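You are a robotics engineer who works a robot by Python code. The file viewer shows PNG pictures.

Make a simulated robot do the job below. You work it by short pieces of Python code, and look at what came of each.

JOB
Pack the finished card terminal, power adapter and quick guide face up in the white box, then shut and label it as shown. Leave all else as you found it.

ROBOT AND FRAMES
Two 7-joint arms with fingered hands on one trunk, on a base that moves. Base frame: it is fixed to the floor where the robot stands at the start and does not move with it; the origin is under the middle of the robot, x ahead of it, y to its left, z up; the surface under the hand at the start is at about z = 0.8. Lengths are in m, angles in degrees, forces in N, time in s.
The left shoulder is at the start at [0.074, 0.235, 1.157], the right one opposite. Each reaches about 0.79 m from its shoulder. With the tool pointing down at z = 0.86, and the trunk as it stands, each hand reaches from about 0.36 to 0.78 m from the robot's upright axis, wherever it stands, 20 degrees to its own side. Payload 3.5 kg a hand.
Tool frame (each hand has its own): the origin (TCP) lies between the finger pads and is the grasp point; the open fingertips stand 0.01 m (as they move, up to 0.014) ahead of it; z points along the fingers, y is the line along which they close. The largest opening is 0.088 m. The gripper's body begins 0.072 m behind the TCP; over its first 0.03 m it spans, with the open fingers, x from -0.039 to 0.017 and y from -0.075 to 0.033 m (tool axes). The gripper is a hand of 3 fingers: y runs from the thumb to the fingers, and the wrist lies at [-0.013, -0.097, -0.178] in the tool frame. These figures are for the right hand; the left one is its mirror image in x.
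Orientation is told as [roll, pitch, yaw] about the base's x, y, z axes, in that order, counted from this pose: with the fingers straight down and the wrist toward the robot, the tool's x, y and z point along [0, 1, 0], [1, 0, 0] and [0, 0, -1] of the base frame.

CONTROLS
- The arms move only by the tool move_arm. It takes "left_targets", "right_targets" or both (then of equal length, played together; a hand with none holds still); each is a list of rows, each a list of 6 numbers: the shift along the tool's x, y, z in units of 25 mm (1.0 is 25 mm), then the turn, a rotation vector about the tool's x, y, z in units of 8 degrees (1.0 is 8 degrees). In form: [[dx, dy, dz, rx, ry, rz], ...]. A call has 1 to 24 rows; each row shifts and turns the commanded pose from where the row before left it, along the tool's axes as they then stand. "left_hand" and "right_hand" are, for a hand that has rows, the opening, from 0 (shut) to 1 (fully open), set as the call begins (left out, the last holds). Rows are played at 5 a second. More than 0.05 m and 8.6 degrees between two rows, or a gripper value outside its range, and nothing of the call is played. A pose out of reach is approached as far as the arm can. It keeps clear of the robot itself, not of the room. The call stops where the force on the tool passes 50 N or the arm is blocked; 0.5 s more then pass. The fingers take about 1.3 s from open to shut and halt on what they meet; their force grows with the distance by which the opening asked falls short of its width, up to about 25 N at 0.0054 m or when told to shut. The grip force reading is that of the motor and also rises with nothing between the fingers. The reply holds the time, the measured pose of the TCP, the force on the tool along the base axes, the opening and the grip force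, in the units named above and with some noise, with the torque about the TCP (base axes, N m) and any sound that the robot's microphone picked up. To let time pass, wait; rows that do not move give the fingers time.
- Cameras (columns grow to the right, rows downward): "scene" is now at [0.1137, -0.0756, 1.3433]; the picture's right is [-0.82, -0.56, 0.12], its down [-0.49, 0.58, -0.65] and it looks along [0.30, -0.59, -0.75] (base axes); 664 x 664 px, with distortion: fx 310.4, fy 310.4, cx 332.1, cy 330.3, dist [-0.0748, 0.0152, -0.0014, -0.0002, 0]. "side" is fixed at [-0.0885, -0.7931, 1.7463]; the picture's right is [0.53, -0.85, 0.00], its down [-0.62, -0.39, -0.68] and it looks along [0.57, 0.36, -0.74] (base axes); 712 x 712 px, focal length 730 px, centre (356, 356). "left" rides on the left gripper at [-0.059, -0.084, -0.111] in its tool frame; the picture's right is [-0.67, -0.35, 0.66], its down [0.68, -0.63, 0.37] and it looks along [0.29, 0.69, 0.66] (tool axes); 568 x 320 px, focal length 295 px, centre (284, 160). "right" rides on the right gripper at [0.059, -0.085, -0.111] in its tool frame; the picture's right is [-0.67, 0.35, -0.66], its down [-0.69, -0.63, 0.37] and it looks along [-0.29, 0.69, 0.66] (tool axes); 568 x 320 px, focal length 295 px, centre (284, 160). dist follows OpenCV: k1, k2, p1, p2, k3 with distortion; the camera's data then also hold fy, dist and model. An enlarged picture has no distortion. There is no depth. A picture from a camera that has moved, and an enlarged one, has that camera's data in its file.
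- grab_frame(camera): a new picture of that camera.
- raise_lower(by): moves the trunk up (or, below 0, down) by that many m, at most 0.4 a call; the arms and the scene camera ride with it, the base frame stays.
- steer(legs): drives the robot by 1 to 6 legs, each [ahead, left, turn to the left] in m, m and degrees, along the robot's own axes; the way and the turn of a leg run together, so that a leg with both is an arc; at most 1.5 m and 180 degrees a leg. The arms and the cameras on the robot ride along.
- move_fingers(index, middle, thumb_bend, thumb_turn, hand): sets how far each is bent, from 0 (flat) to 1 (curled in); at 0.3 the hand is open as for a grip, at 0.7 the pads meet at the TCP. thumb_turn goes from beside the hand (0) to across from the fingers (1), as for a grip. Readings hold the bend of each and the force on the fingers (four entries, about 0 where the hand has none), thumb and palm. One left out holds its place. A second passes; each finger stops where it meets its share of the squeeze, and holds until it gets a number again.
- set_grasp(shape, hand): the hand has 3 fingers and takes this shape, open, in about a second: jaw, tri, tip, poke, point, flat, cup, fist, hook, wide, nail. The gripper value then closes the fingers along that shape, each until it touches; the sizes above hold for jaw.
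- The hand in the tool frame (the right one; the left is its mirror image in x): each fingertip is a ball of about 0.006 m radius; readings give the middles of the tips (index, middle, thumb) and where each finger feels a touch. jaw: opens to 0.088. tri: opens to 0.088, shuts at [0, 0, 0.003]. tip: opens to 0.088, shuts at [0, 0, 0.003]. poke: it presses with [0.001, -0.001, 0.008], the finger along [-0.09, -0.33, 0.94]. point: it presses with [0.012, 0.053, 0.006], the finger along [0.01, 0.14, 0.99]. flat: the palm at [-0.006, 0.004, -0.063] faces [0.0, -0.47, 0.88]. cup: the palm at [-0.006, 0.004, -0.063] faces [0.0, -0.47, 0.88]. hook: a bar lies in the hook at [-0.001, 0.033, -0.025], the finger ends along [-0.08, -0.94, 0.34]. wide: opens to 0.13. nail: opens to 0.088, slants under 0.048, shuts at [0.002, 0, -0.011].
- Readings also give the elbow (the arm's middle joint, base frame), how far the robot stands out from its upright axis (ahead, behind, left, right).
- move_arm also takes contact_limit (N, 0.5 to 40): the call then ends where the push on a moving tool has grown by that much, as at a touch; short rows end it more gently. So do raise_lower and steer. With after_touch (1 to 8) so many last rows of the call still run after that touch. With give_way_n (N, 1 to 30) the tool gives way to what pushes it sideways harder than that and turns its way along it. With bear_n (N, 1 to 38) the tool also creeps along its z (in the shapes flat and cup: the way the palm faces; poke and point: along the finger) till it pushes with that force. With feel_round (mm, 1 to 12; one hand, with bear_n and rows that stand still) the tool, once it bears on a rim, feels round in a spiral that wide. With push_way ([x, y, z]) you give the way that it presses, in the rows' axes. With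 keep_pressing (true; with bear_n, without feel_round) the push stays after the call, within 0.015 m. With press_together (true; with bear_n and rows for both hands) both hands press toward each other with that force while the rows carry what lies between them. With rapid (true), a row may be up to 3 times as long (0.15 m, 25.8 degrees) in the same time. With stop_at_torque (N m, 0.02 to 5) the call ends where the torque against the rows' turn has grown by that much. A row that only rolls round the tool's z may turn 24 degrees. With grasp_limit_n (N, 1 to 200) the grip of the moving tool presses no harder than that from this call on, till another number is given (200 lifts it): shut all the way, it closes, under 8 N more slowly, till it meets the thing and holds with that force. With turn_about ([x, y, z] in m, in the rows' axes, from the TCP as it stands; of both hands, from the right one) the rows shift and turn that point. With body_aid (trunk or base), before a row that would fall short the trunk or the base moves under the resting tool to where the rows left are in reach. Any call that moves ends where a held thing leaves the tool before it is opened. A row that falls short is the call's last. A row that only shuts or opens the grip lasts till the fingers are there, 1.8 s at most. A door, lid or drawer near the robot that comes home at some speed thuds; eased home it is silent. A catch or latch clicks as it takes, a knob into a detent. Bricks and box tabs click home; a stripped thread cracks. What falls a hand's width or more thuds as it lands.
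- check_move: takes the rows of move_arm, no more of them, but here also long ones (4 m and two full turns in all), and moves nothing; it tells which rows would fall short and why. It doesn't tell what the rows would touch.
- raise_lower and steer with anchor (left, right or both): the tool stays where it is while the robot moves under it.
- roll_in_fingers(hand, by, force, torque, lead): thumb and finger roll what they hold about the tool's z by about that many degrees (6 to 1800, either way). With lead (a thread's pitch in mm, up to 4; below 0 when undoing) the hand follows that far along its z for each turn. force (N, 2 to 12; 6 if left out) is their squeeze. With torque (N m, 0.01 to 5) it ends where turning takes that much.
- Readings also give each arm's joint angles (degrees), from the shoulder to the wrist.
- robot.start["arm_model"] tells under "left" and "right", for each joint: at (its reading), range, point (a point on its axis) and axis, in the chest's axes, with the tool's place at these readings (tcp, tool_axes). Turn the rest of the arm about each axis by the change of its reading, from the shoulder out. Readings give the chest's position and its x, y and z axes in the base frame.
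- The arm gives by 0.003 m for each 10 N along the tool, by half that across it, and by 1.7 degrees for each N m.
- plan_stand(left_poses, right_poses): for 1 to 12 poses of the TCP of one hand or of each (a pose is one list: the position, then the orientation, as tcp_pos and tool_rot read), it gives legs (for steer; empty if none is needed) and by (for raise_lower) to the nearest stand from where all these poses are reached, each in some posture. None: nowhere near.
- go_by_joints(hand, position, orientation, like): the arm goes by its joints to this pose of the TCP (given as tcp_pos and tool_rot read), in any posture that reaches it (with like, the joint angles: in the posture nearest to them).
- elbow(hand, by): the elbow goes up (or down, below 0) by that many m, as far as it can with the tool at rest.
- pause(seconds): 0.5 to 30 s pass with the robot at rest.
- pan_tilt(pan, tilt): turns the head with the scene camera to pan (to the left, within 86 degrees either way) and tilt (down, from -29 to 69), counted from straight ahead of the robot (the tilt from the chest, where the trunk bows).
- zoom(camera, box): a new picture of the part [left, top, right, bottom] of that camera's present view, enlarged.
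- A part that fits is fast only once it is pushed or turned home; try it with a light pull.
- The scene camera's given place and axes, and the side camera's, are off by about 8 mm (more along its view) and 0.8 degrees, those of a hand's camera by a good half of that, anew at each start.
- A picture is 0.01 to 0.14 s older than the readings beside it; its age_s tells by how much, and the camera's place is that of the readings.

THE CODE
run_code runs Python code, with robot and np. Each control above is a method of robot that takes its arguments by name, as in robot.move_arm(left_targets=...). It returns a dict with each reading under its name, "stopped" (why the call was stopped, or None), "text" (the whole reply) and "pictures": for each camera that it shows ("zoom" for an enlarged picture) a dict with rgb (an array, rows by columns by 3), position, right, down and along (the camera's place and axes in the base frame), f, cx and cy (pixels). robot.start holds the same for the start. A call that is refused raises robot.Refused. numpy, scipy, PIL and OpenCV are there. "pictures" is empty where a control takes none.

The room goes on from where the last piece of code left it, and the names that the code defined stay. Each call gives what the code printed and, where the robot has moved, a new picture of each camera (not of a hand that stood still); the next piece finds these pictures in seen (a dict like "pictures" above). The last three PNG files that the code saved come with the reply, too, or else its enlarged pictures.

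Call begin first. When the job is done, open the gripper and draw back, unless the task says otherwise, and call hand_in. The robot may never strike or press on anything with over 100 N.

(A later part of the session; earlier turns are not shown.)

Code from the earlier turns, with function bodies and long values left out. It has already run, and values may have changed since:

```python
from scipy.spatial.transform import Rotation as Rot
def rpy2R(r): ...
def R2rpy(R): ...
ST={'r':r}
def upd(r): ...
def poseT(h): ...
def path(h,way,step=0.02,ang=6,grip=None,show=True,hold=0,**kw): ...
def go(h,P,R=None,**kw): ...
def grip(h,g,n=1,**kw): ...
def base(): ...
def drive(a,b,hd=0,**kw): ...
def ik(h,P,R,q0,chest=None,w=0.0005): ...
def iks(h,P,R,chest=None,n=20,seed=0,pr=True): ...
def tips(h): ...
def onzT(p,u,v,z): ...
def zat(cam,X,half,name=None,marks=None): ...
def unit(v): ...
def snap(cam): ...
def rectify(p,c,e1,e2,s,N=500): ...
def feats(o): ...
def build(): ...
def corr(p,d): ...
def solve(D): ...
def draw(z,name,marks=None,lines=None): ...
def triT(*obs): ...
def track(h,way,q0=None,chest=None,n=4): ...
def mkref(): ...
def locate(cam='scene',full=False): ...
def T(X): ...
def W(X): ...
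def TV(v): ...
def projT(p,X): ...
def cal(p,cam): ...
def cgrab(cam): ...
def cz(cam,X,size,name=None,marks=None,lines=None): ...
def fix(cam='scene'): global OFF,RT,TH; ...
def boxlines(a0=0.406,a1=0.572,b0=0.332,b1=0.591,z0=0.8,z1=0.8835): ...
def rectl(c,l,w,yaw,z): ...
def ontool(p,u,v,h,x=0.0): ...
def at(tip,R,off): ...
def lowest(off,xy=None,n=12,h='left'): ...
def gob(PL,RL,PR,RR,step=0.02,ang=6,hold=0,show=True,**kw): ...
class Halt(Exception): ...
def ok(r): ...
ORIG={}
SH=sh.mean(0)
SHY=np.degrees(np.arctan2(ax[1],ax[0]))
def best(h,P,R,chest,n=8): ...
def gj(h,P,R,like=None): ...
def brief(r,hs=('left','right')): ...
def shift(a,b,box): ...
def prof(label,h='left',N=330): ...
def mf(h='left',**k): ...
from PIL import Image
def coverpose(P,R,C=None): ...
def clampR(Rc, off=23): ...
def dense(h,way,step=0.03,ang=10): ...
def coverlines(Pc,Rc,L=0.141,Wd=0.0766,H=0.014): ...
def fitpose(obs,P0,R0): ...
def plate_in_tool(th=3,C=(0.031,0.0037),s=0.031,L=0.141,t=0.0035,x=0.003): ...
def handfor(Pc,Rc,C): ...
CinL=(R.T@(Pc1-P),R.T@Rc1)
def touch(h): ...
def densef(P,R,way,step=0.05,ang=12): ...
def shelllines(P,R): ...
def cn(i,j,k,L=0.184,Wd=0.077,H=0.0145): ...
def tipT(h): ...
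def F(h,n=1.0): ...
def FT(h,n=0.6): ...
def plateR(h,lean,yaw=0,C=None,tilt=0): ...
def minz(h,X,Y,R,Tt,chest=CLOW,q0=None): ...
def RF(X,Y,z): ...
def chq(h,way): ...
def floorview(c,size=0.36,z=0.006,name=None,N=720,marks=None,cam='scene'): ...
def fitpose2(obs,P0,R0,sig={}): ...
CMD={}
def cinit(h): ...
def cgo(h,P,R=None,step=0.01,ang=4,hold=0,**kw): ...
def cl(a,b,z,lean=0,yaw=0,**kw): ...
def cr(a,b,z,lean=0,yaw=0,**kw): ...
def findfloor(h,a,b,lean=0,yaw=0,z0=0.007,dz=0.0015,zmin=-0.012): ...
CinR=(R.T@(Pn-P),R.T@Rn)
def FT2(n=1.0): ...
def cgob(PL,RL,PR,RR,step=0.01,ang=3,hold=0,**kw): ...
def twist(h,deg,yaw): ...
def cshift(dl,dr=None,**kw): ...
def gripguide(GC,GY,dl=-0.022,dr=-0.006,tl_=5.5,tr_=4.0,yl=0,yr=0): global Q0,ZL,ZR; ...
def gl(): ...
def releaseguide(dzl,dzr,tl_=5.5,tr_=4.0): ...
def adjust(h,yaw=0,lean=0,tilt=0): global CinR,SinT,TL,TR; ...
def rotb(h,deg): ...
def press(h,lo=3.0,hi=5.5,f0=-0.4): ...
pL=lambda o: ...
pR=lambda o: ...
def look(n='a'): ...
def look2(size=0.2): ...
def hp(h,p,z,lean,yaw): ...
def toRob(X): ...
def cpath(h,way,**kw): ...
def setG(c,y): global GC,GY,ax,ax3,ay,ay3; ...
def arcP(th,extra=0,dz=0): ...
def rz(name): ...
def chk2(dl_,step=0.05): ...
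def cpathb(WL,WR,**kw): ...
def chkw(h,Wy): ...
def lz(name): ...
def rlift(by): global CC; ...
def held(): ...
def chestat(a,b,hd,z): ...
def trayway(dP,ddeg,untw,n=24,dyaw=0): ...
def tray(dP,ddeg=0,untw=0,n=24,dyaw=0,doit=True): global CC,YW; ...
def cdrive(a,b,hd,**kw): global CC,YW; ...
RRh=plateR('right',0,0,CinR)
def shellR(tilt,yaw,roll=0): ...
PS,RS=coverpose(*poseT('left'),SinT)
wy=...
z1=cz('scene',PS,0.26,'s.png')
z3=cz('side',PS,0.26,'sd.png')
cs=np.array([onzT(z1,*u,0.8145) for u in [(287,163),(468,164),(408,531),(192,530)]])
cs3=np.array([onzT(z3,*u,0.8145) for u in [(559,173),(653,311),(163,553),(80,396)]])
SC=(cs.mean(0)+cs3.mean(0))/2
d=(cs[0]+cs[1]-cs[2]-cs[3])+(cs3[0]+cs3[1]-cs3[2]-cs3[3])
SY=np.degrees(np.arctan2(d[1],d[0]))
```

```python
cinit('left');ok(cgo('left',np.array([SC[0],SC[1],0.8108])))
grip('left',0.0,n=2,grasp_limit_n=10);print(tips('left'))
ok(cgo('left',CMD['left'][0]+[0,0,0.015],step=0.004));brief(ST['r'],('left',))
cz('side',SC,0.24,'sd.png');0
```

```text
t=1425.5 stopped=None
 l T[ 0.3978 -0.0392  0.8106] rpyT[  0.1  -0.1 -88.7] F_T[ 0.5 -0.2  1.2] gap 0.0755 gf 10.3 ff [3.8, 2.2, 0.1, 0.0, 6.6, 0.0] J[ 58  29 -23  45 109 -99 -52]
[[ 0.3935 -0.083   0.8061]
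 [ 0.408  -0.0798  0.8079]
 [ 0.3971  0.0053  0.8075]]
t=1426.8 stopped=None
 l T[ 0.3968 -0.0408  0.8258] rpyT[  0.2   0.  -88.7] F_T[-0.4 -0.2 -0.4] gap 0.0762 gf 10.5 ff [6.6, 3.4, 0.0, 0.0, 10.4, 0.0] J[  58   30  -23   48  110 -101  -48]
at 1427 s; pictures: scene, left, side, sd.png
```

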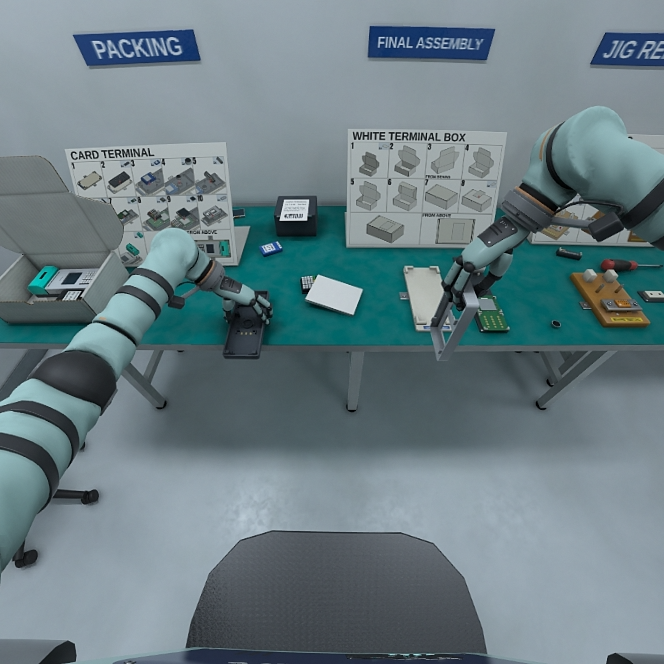

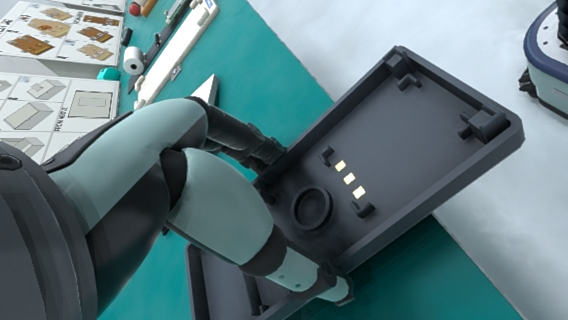

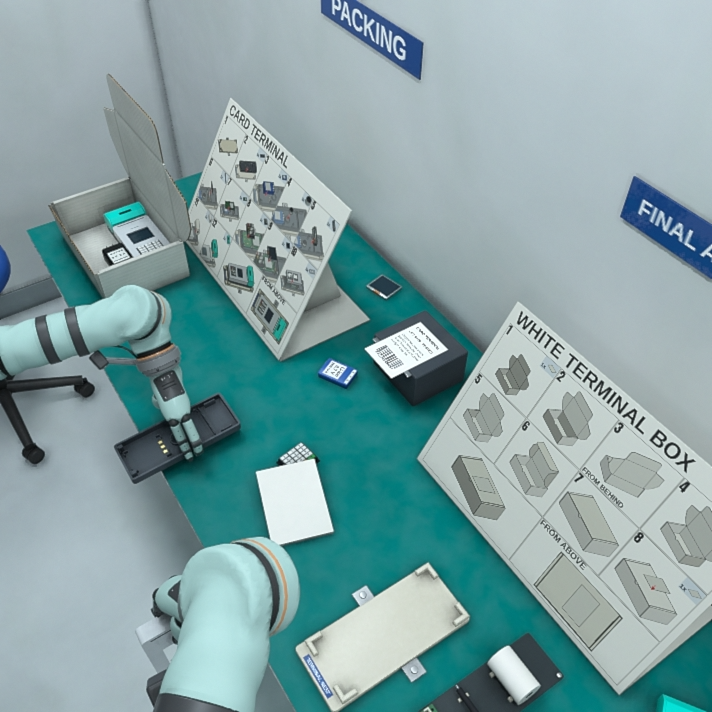

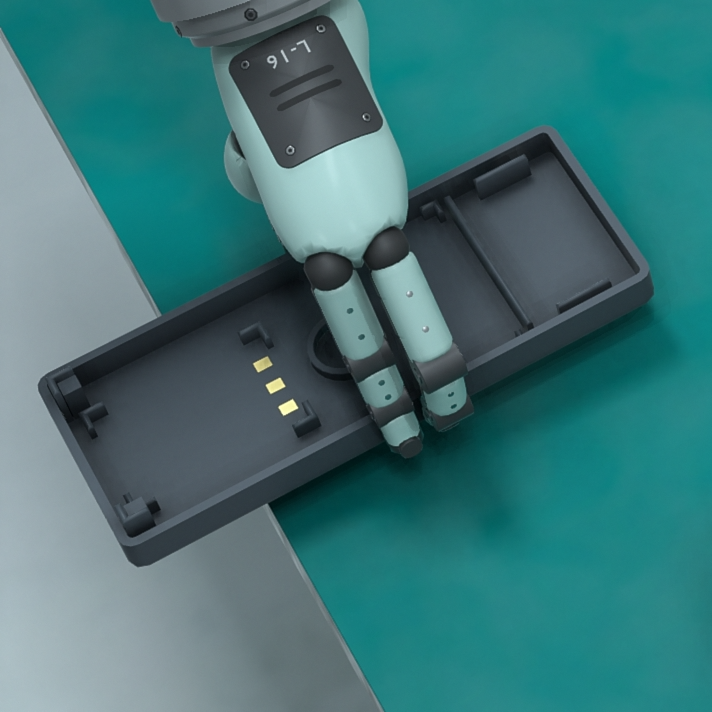

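```python
ok(cgo('left',CMD['left'][0]+[0,0,0.085],step=0.01))
ok(go('right',np.array([0.25,-0.44,1.06]),RRh,step=0.02))
drive(-0.08,-0.3,0);drive(-0.02,-0.97,0);fix();cinit('left');cinit('right')
print(poseT('left')[0])
Image.fromarray(np.asarray(ORIG['shell']['rgb']).astype(np.uint8)).save('o.png')
cz('scene',SH,0.4,'s.png');0
```

```text
t=1429.8 stopped=None
 r T[ 0.2508 -0.4407  1.0594] rpyT[ 7.2  8.4 98.8] F_T[-0.1 -0.5 -0.1] gap 0.0015 gf 9.5 ff [6.7, 2.9, 0.1, 0.1, 9.6, 0.0] J[  78   68  -51   98  153 -107  -11]
base (array([-0.0826, -0.2933]), np.float64(-0.07791973287390874)) [0.661, 0.25, 0.425, 0.523]
t=1431.6 stopped=None
 l T[ 0.5113 -0.1023  0.9103] rpyT[  0.1  -0.1 -88.8] F_T[-0.  -0.1 -0.8] gap 0.0745 gf 9.6 ff [5.9, 4.0, 0.0, 0.0, 10.1, 0.0] J[  61   36  -23   58  118 -110  -34]
 r T[ 0.3639 -0.5023  1.06  ] rpyT[ 7.1  8.4 98.6] F_T[-0.5 -0.  -0.1] gap 0.0015 gf 9.5 ff [6.8, 2.9, 0.1, 0.1, 9.5, 0.0] J[  78   68  -51   98  153 -107  -11]
base (array([-0.0239, -0.9894]), np.float64(-0.27791973287390803)) [0.661, 0.254, 0.426, 0.521]
t=1435.5 stopped=None
 l T[ 0.5723 -0.7862  0.9089] rpyT[  0.3  -0.1 -88.9] F_T[ 0.1  0.  -0.7] gap 0.0739 gf 9.3 ff [3.8, 5.2, 0.0, 0.0, 9.1, 0.0] J[  61   36  -23   58  118 -110  -34]
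 r T[ 0.4244 -1.1864  1.06  ] rpyT[ 7.1  8.5 98.6] F_T[-0.8 -0.4 -1.7] gap 0.0015 gf 10.2 ff [6.8, 2.9, 0.0, 0.0, 9.6, 0.0] J[  78   68  -51   98  153 -107  -11]
world->odo shift [-0.0007  0.0036 -0.0001] turn 0.12 n [226] rms 0.22
[ 0.5734 -0.791   0.9089]
at 1436 s; pictures: scene, right, left, side, o.png, s.png
```

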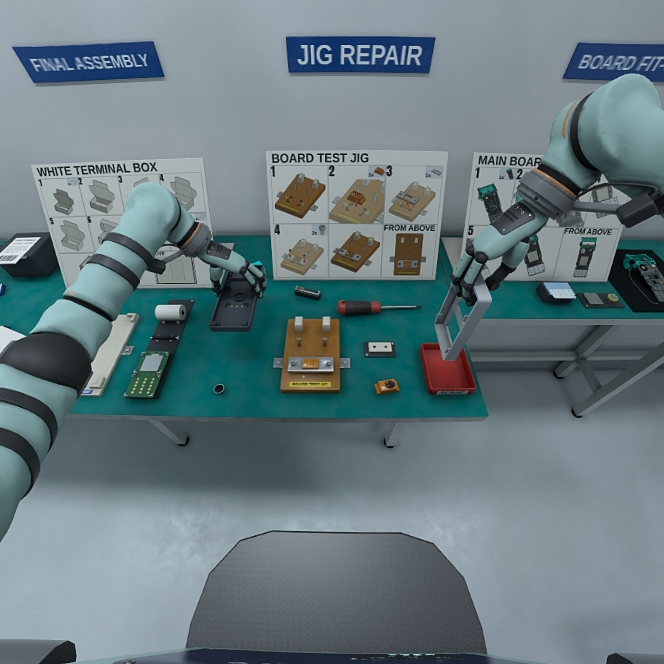

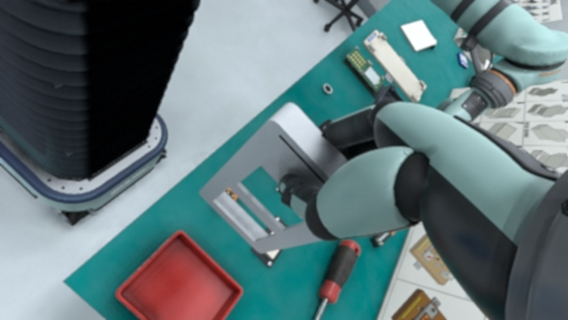

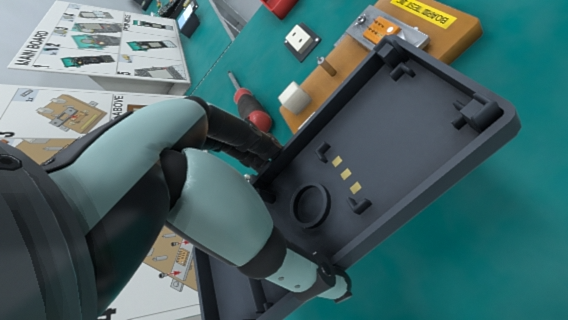

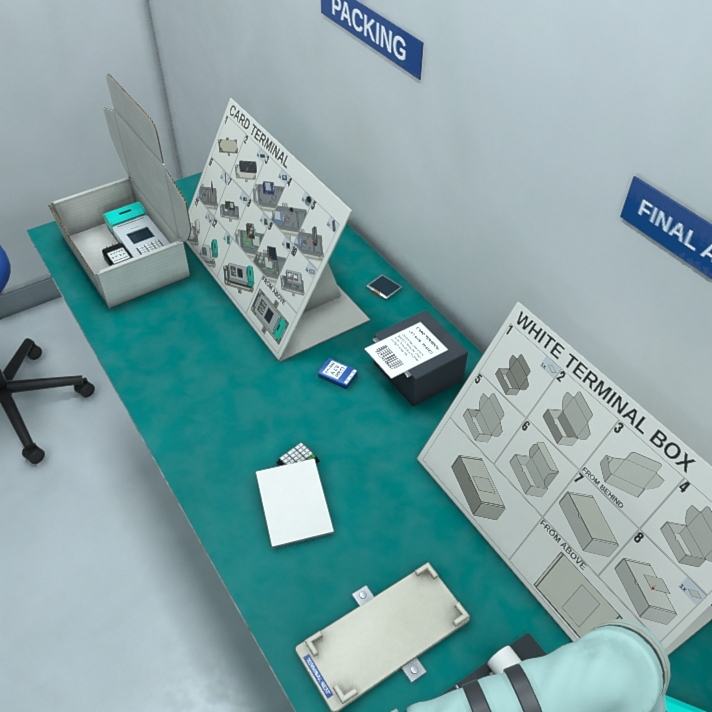

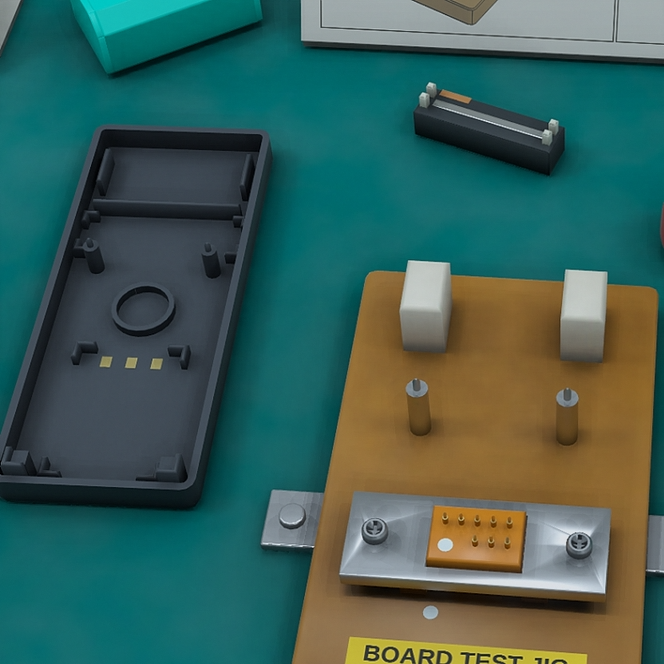

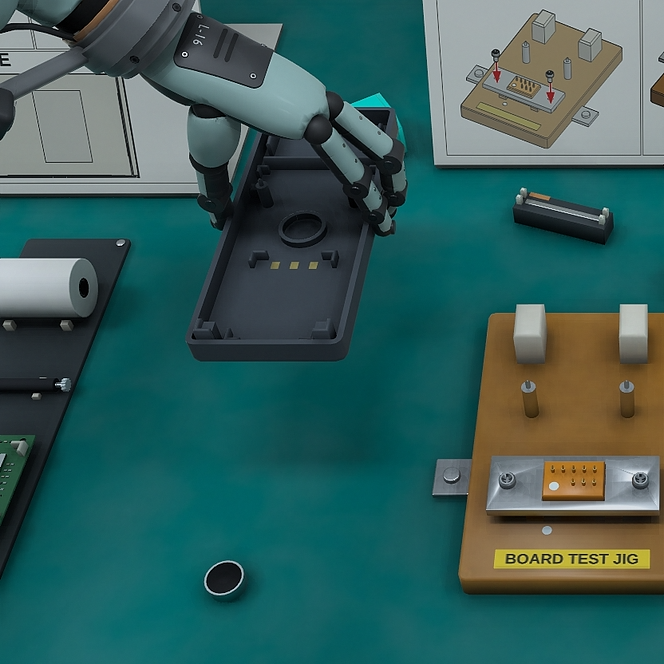

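```python
ok(cgo('left',np.array([SH[0],SH[1],0.825]),rpy2R([0,0,-90+2.5]),step=0.008))
r=cgo('left',np.array([SH[0],SH[1],0.808]),step=0.002,contact_limit=3);brief(r,('left',))
grip('left',0.76,n=4)
cinit('left');ok(cgo('left',CMD['left'][0]+[0,0,0.09],step=0.01))
z1=cz('scene',SH,0.3,'s.png',lines=shelllines(np.r_[SH[:2],0.8],shellR(0,SHY)))
```

```text
t=1440.8 stopped=stopped in row 9 (left hand): the force on the tool changed by as much as was asked; the commanded pose now lies on the row's line, as far along as the tool got
 l T[ 0.5703 -0.7923  0.8113] rpyT[ -0.2  -0.1 -87.5] F_T[ 0.1  0.6 -0.5] gap 0.0743 gf 10.7 ff [3.9, 4.4, 0.0, 0.0, 8.5, 0.0] J[ 57  29 -22  47 108 -99 -49]
t=1443.0 stopped=None
 l T[ 0.5704 -0.7928  0.8098] rpyT[ -0.2  -0.1 -87.5] F_T[-0.6 -0.1 -0.3] gap 0.0991 gf 0.0 ff [0.1, 0.0, 0.1, 0.0, 0.0, 0.0] J[ 56  29 -22  47 108 -99 -49]
at 1445 s; pictures: scene, left, side, s.png
```

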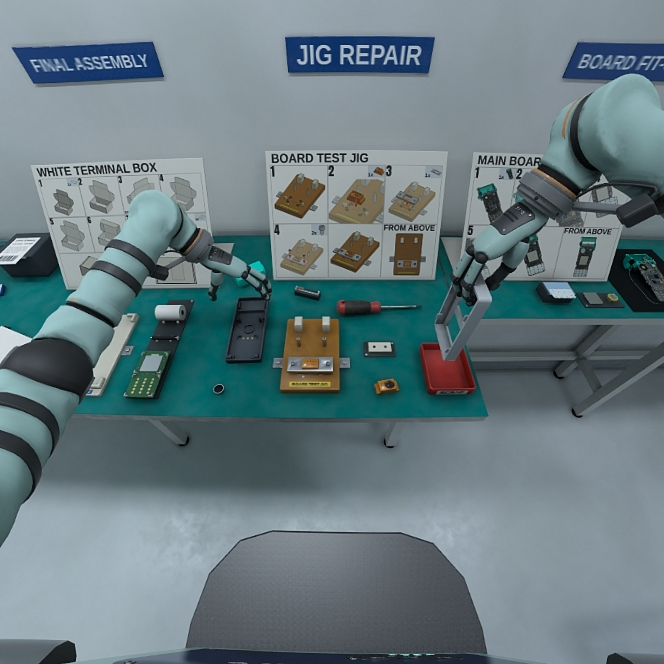

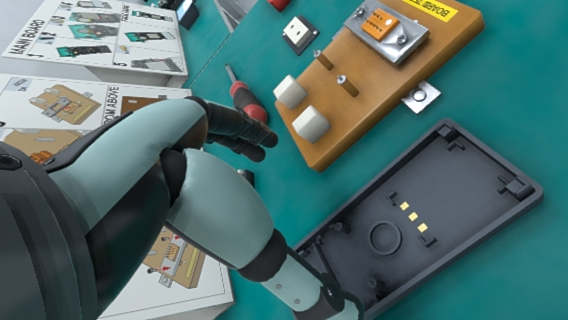

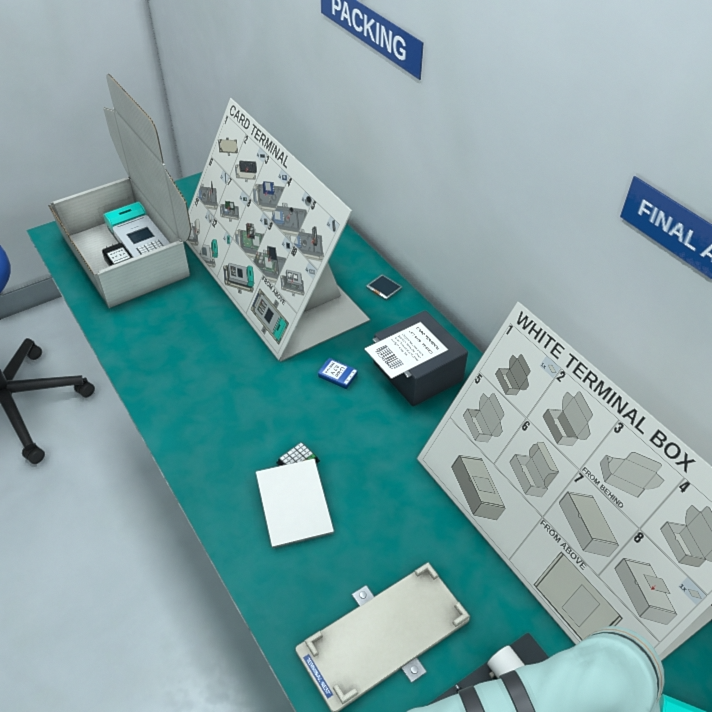

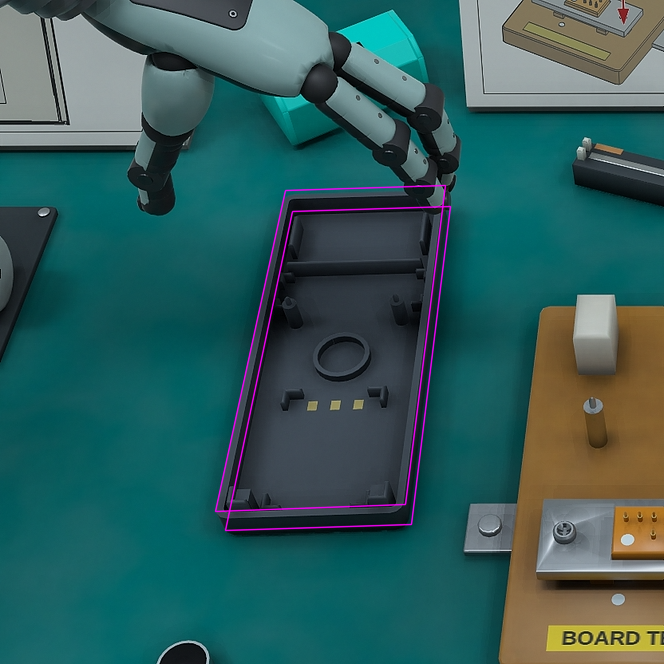

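```python
ok(cgo('left',CMD['left'][0]+[-0.1,0,0.06],step=0.02))
drive(-0.157,-0.056,0);fix();cinit('left');cinit('right')
print(CinL,CinR)
PLh=np.array([0.46,0.01,0.93]);RLh=rpy2R([0,-60,-20])
Pc,Rc=coverpose(PLh,RLh,CinL);PRh,RRh2=handfor(Pc,Rc,CinR);print(Pc,Rc,PRh,R2rpy(RRh2))
print(chq('right',[(np.array([0.38,-0.2,1.0]),Rot.from_matrix([poseT('right')[1],RRh2]).mean().as_matrix()),(PRh,RRh2)]))
track('right',dense('right',[(PRh,RRh2)],0.05,15));0
```

```text
base (array([-0.1624, -0.0356]), np.float64(1.0033098538112561)) [0.552, 0.251, 0.508, 0.523]
t=1452.2 stopped=None
 l T[0.3249 0.1702 0.9605] rpyT[ -0.2  -0.1 -86.5] F_T[ 0.2 -0.1  0.6] gap 0.0991 gf 0.1 ff [0.0, 0.0, 0.1, 0.0, 0.1, 0.0] J[  49   50  -22   96  126 -107  -12]
 r T[ 0.2873 -0.2296  1.0579] rpyT[ 7.3  8.4 99.6] F_T[ 0.3  0.  -1.3] gap 0.0015 gf 9.3 ff [6.7, 2.8, 0.0, 0.0, 9.6, 0.0] J[  78   68  -51   98  153 -108  -11]
world->odo shift [ 0.0029 -0.0053  0.0001] turn -0.1 n [303, 685] rms 0.19
(array([-0.0299, -0.0064, -0.0053]), array([[ 0.9942,  0.022 , -0.1052],
       [ 0.0211, -0.9997, -0.0098],
       [-0.1054,  0.0076, -0.9944]])) (array([-0.0051,  0.0236,  0.0366]), array([[-0.1264, -0.9834,  0.1299],
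       [ 0.1526, -0.1487, -0.977 ],
       [ 0.9802, -0.1036,  0.1689]]))
[ 0.4425 -0.0154  0.9271] [[ 0.2642 -0.456  -0.8499]
 [ 0.9619  0.1894  0.1973]
 [ 0.071  -0.8696  0.4887]] [ 0.416  -0.0501  0.9307] [104.9098  19.7131  -4.5184]
every row is in reach
[ 0.297 -0.208  1.046] [  75   64  -50   90  156 -104   -9] err 0.000 margin 8 elbow [ 0.1299 -0.4661  1.1619]
[ 0.309 -0.192  1.035] [ 71  61 -50  85 158 -99  -7] err 0.000 margin 6 elbow [ 0.1338 -0.4601  1.1431]
[ 0.32  -0.176  1.023] [ 68  58 -49  81 160 -93  -5] err 0.000 margin 4 elbow [ 0.1346 -0.4553  1.1223]
[ 0.332 -0.16   1.012] [ 64  56 -48  78 161 -86  -3] err 0.000 margin 3 elbow [ 0.1323 -0.4517  1.1009]
[ 0.344 -0.145  1.   ] [ 60  54 -47  76 162 -77  -1] err 0.000 margin 2 elbow [ 0.127  -0.4489  1.0784]
[ 0.356 -0.129  0.989] [ 55  52 -46  77 162 -67   1] err 0.000 margin 2 elbow [ 0.119  -0.4458  1.055 ]
[ 0.368 -0.113  0.977] [ 51  49 -45  78 162 -56   2] err 0.000 margin 2 elbow [ 0.1094 -0.4419  1.0324]
[ 0.38  -0.097  0.965] [ 47  46 -45  80 162 -44   2] err 0.000 margin 2 elbow [ 0.099  -0.4358  1.0102]
[ 0.392 -0.082  0.954] [ 43  43 -44  82 161 -31   2] err 0.000 margin 3 elbow [ 0.0886 -0.4257  0.9877]
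[ 0.404 -0.066  0.942] [ 40  38 -43  84 161 -18   2] err 0.000 margin 3 elbow [ 0.0785 -0.4101  0.9648]
[ 0.416 -0.05   0.931] [ 37  32 -41  85 160  -5   0] err 0.000 margin 4 elbow [ 0.0683 -0.3865  0.9412]
at 1452 s; pictures: scene, right, left, side, 2172_zoom.png, 2173_zoom.png
```

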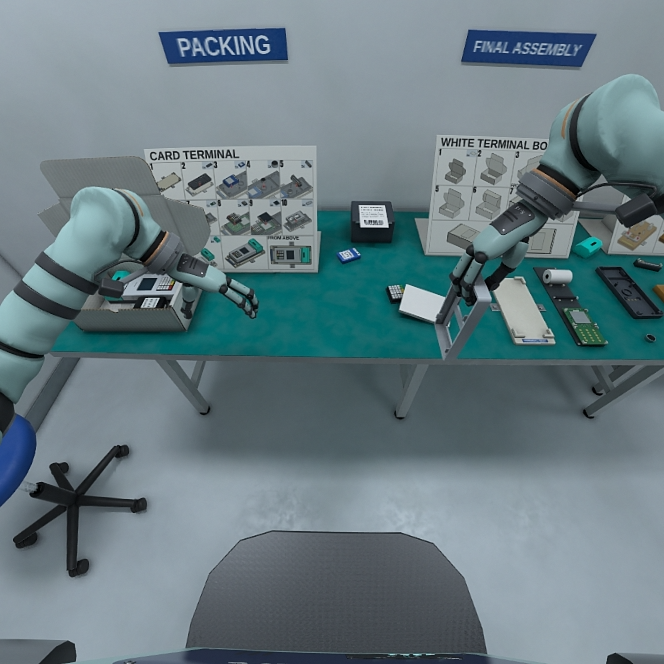

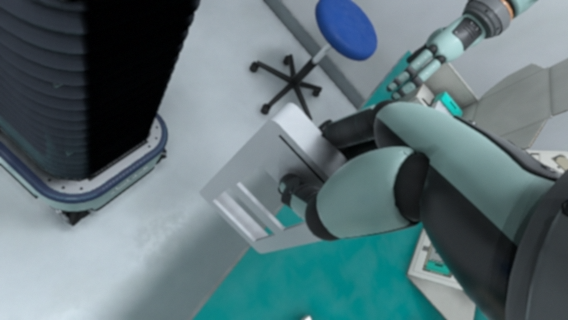

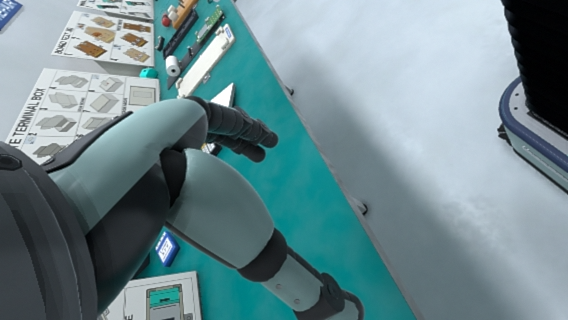

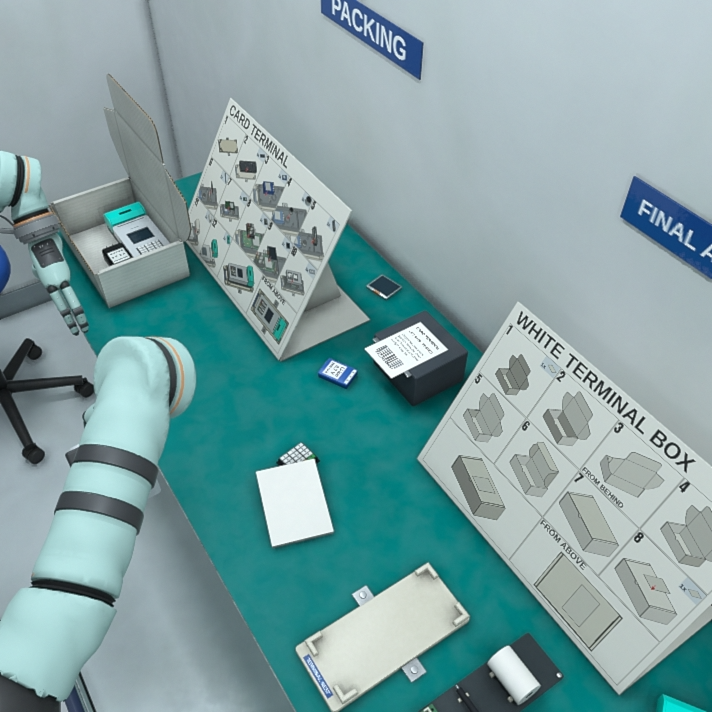

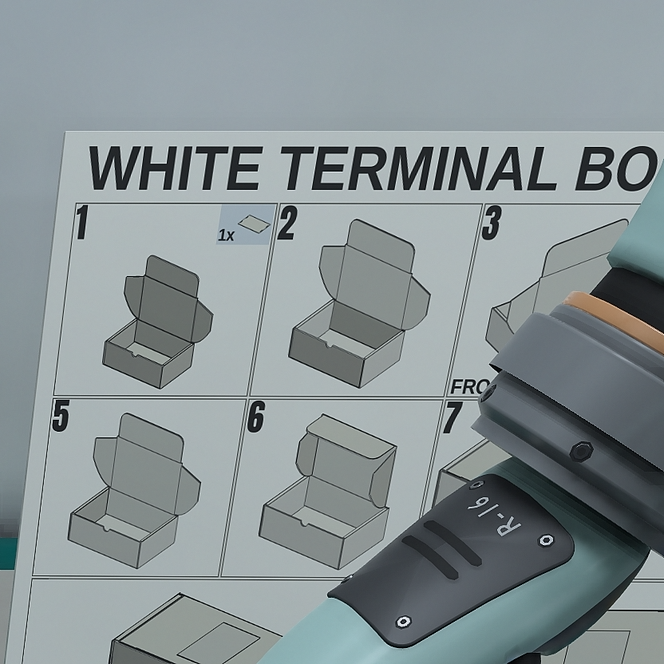

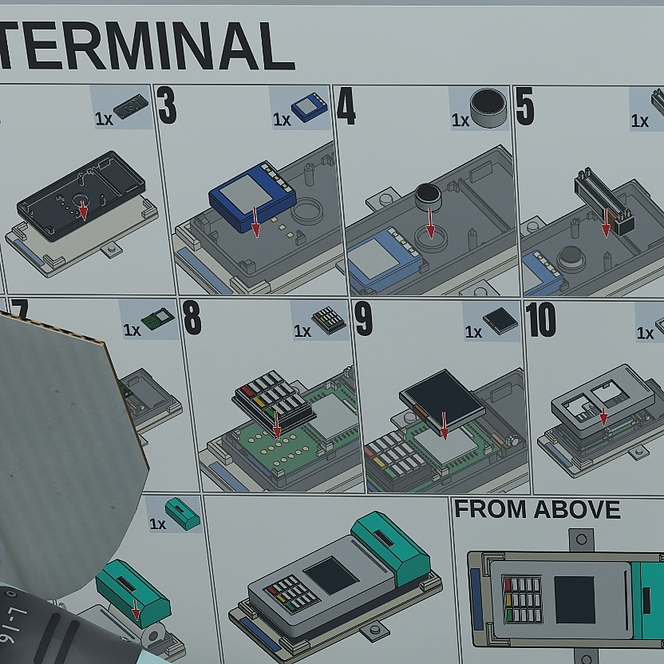

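```python
ok(go('right',PRh,RRh2,step=0.015,ang=4));cinit('right')
Pc,Rc=coverpose(*poseT('right'),CinR)
z1=cz('scene',Pc,0.22,'s.png',lines=coverlines(Pc,Rc,H=0.016));z3=cz('side',Pc,0.22,'sd.png',lines=coverlines(Pc,Rc,H=0.016));z2=cz('left',Pc,0.16,'l.png',lines=coverlines(Pc,Rc,H=0.016))
```

```text
t=1460.8 stopped=None
 r T[ 0.4156 -0.0488  0.9315] rpyT[105.   19.9  -4.8] F_T[-0.6  0.3 -0.1] gap 0.0016 gf 9.5 ff [7.0, 2.9, 0.0, 0.0, 9.7, 0.0] J[ 36  31 -39  86 130  -5  28]
at 1461 s; pictures: scene, right, side, s.png, sd.png, l.png
```

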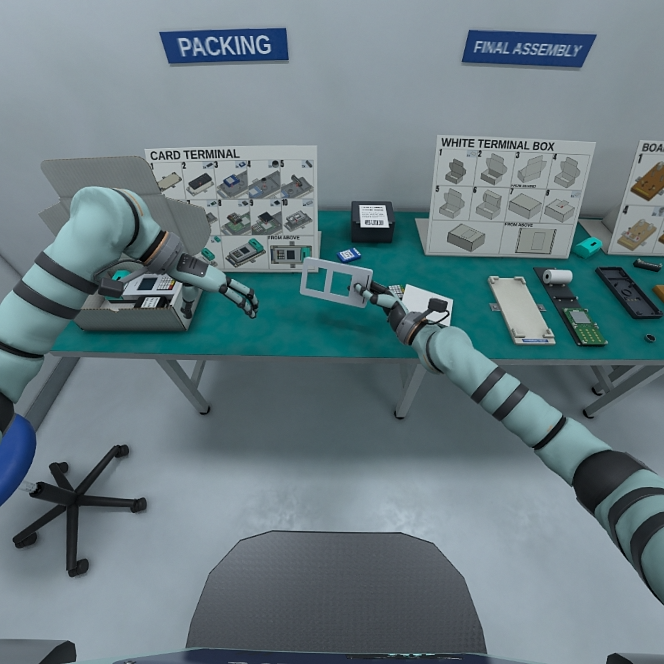

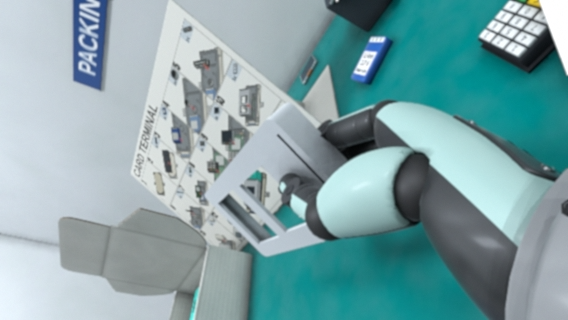

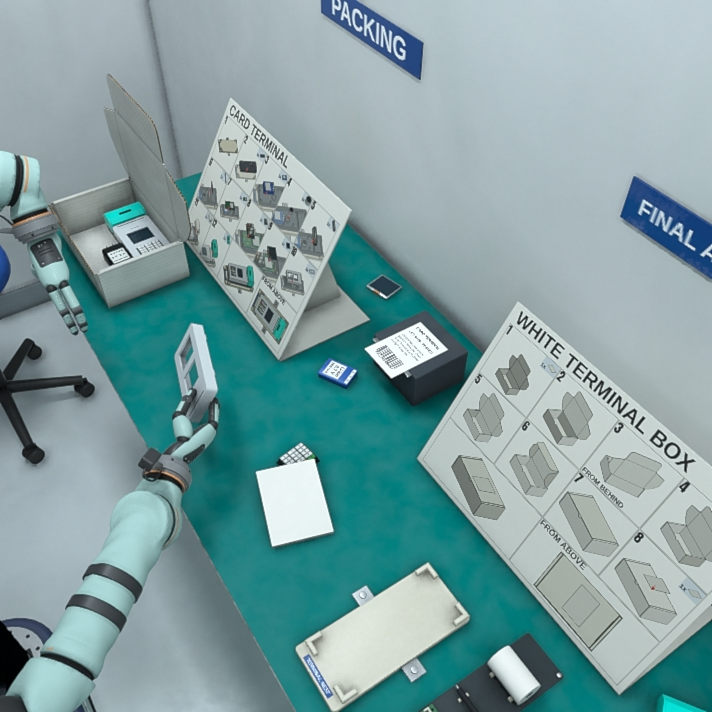

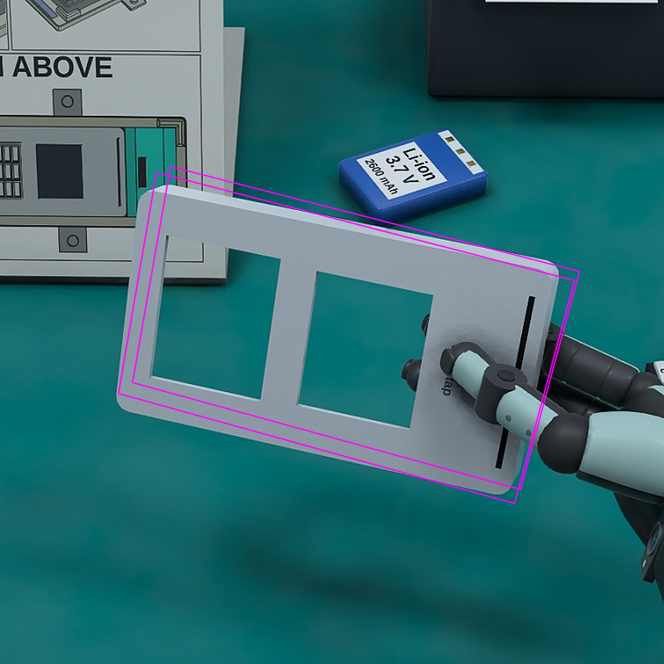

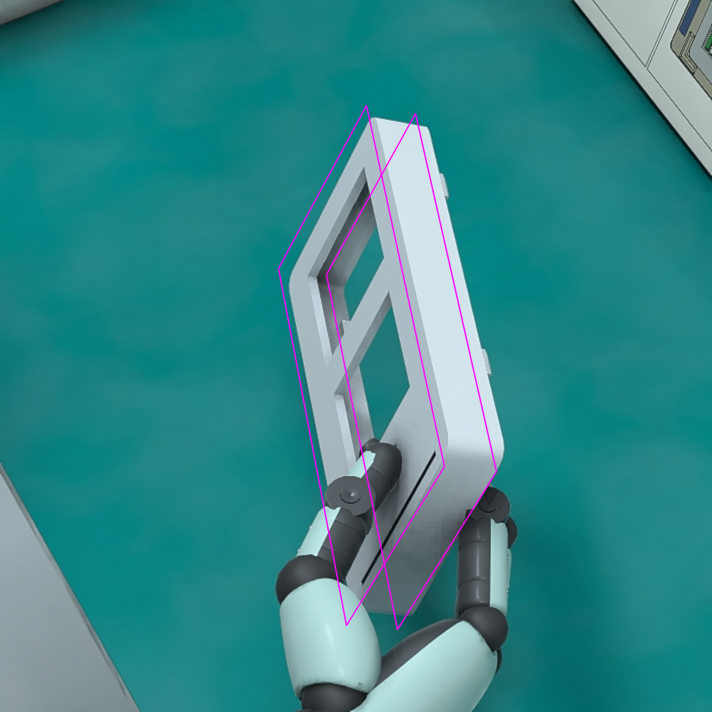

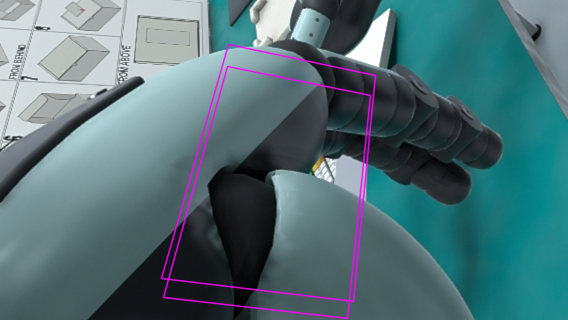

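```python
cc=lambda i,j,k:cn(i,j,k,0.141,0.0766,0.016)
obs=[(z1,cc(1,-1,0),(141,188)),(z1,cc(1,1,0),(114,408)),(z1,cc(-1,-1,0),(560,273)),(z1,cc(-1,1,0),(510,497)),
(z3,cc(1,-1,0),(371,112)),(z3,cc(1,1,0),(287,281)),(z3,cc(-1,-1,0),(447,452)),(z3,cc(1,-1,1),(428,122)),(z3,cc(-1,-1,1),(506,452))]
Pc2,Rc2=fitpose2(obs,Pc,Rc);print(Pc2-Pc,np.degrees(Rot.from_matrix(Rc.T@Rc2).as_rotvec()))
P,R=poseT('right');CinR=(R.T@(Pc2-P),R.T@Rc2)
CinL0=(np.array([-0.028,0,-0.0080]),np.diag([1.,-1,-1]))
PLh,RLh=handfor(Pc2,Rc2,CinL0);print(PLh,R2rpy(RLh))
wy=[(np.array([0.36,0.11,0.99]),[0,-30,-50]),(PLh-RLh[:,2]*0.06,RLh)];print(chq('left',wy+[(PLh,RLh)]))
ok(path('left',wy,step=0.015,ang=5,grip=0.82));cinit('left')
ok(cgo('left',PLh-RLh[:,2]*0.03,RLh))
z1=cz('scene',Pc,0.26,'s.png');z3=cz('side',Pc,0.26,'sd.png');z2=cz('left',Pc,0.16,'l.png',lines=coverlines(Pc2,Rc2,H=0.016))
```

```text
res mm [ 0.2 -0.2  0.5  0.  -0.9 -0.2  0.2  0.3  1.  -0.1  0.1  0.2  1.1 -0.7 -1.7 -0.5 -0.9  1.3] cam off [-0.3  0.1  0.4  0.1]
[ 0.0027  0.003  -0.0043] [0.393  1.4422 3.1913]
[0.4592 0.014  0.9198] [  1.2685 -60.0791 -16.4475]
every row is in reach
t=1465.6 stopped=None
 l T[0.4096 0.0268 0.9484] rpyT[  1.5 -60.  -16.8] F_T[ 0.4 -0.2  1.3] gap 0.1053 gf 0.1 ff [0.0, 0.0, 0.0, 0.1, 0.0, 0.0] J[ 16  -6 -12 104   0 -19   4]
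at 1467 s; pictures: scene, left, side, s.png, sd.png, l.png
```

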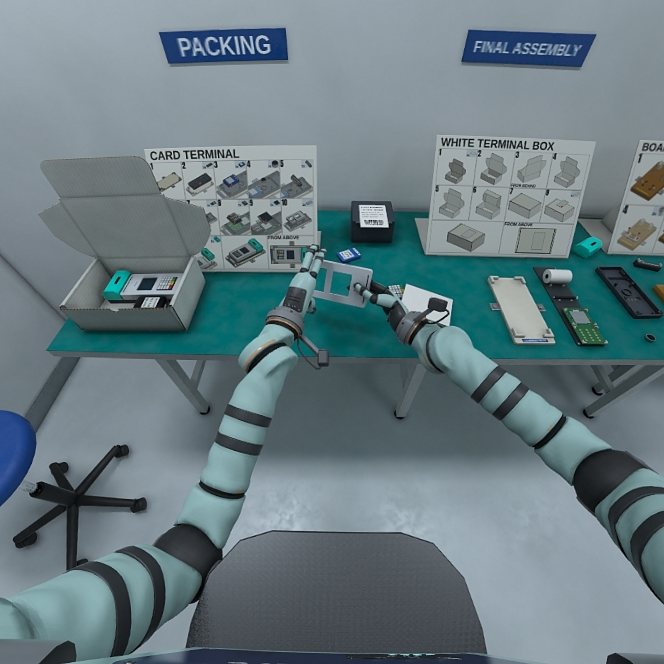

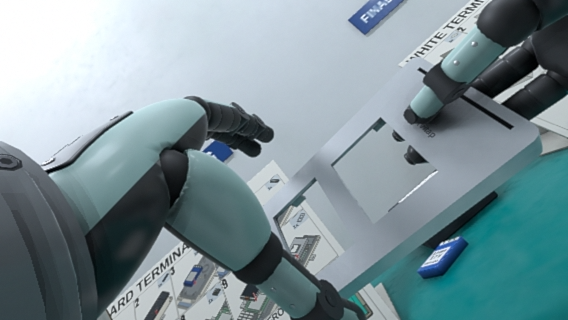

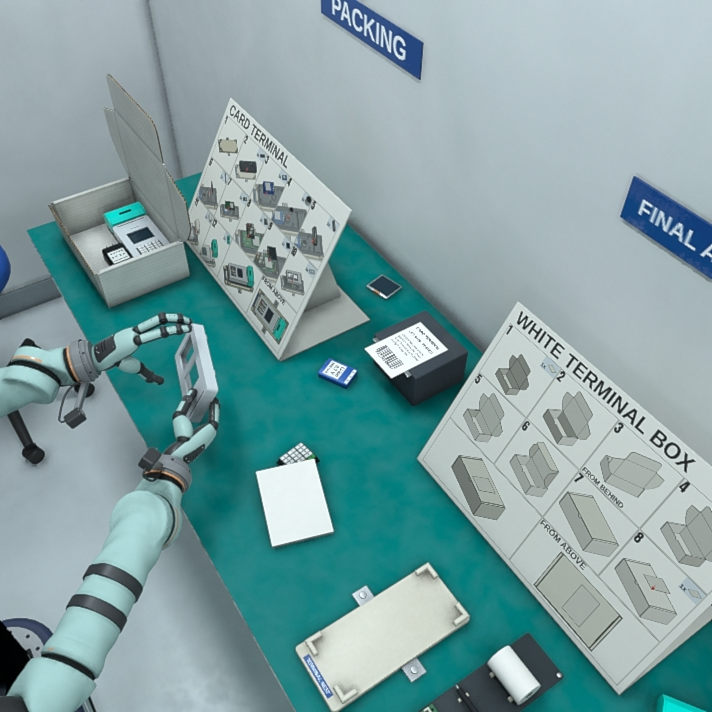

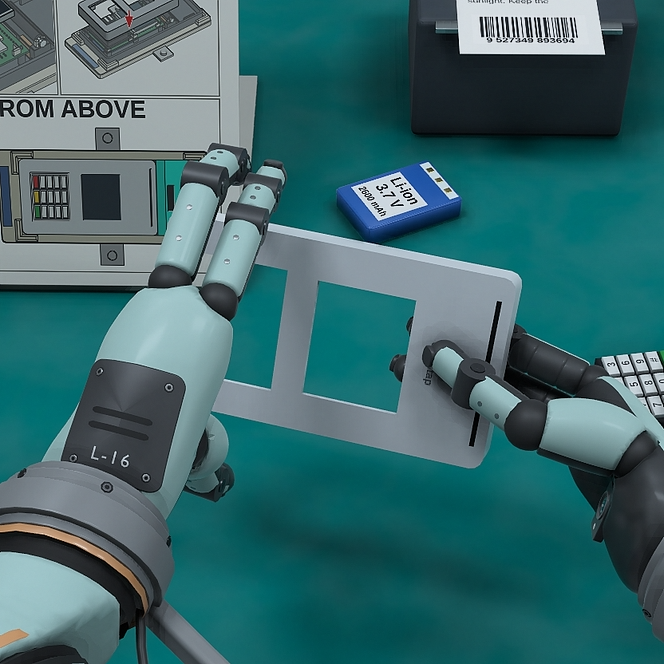

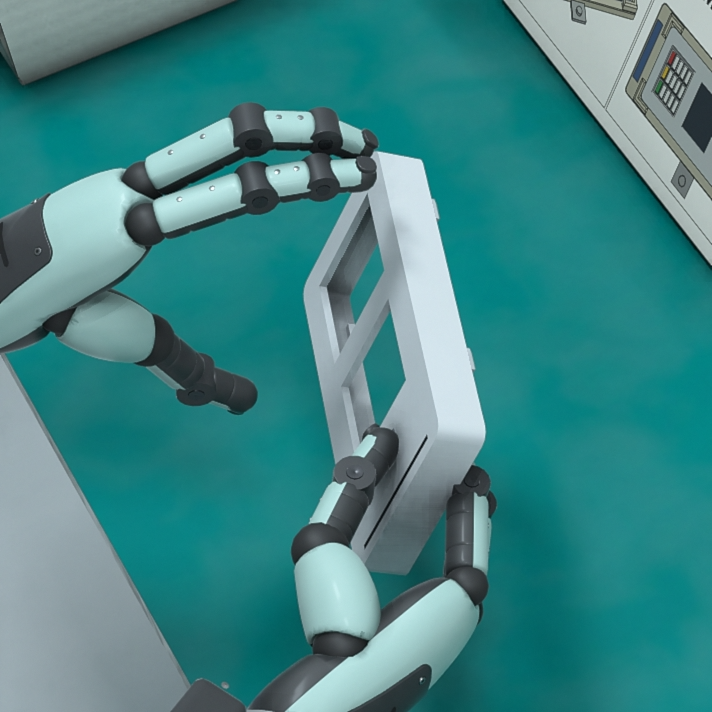

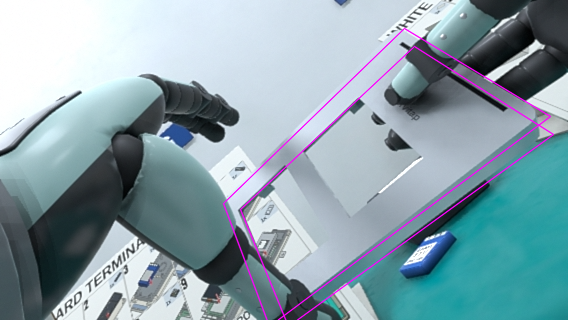

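```python
CinL0=(np.array([-0.018,0,-0.0068]),np.diag([1.,-1,-1]))
PLh,RLh=handfor(Pc2,Rc2,CinL0)
ok(cgo('left',PLh-RLh[:,2]*0.03,RLh));ok(cgo('left',PLh,RLh,step=0.005,contact_limit=4))
grip('left',0.0,n=2,grasp_limit_n=10);r=upd(robot.pause(seconds=1));brief(r)
print([(Rc2.T@(t-Pc2)).round(4) for t in tips('left')])
z1=cz('scene',Pc,0.2,'s.png');z3=cz('side',Pc,0.2,'sd.png');z2=cz('right',Pc,0.16,'r.png')
```

```text
t=1470.9 stopped=None
 l T[0.4567 0.0042 0.9204] rpyT[  1.5 -60.  -16.5] F_T[-0.4 -0.3  0.6] gap 0.0738 gf 10.5 ff [6.9, 2.7, 0.0, 0.1, 10.1, 0.0] J[ 25  -7 -11  88 -23 -10  23]
t=1471.9 stopped=None
 l T[0.4567 0.0041 0.9205] rpyT[  1.5 -60.  -16.5] F_T[ 0.   0.1 -0.5] gap 0.0730 gf 9.7 ff [7.5, 3.2, 0.0, 0.0, 11.0, 0.0] J[ 25  -7 -11  88 -23 -10  23]
 r T[ 0.4155 -0.0493  0.9327] rpyT[105.   19.8  -4.6] F_T[-0.3 -0.3 -0.6] gap 0.0016 gf 9.2 ff [7.1, 2.7, 0.1, 0.0, 9.6, 0.1] J[ 36  31 -39  86 130  -5  28]
[array([ 0.0133, -0.0403, -0.0102]), array([ 0.0264, -0.0423, -0.0111]), array([ 0.0184,  0.0438, -0.0111])]
at 1472 s; pictures: scene, left, side, s.png, sd.png, r.png
```

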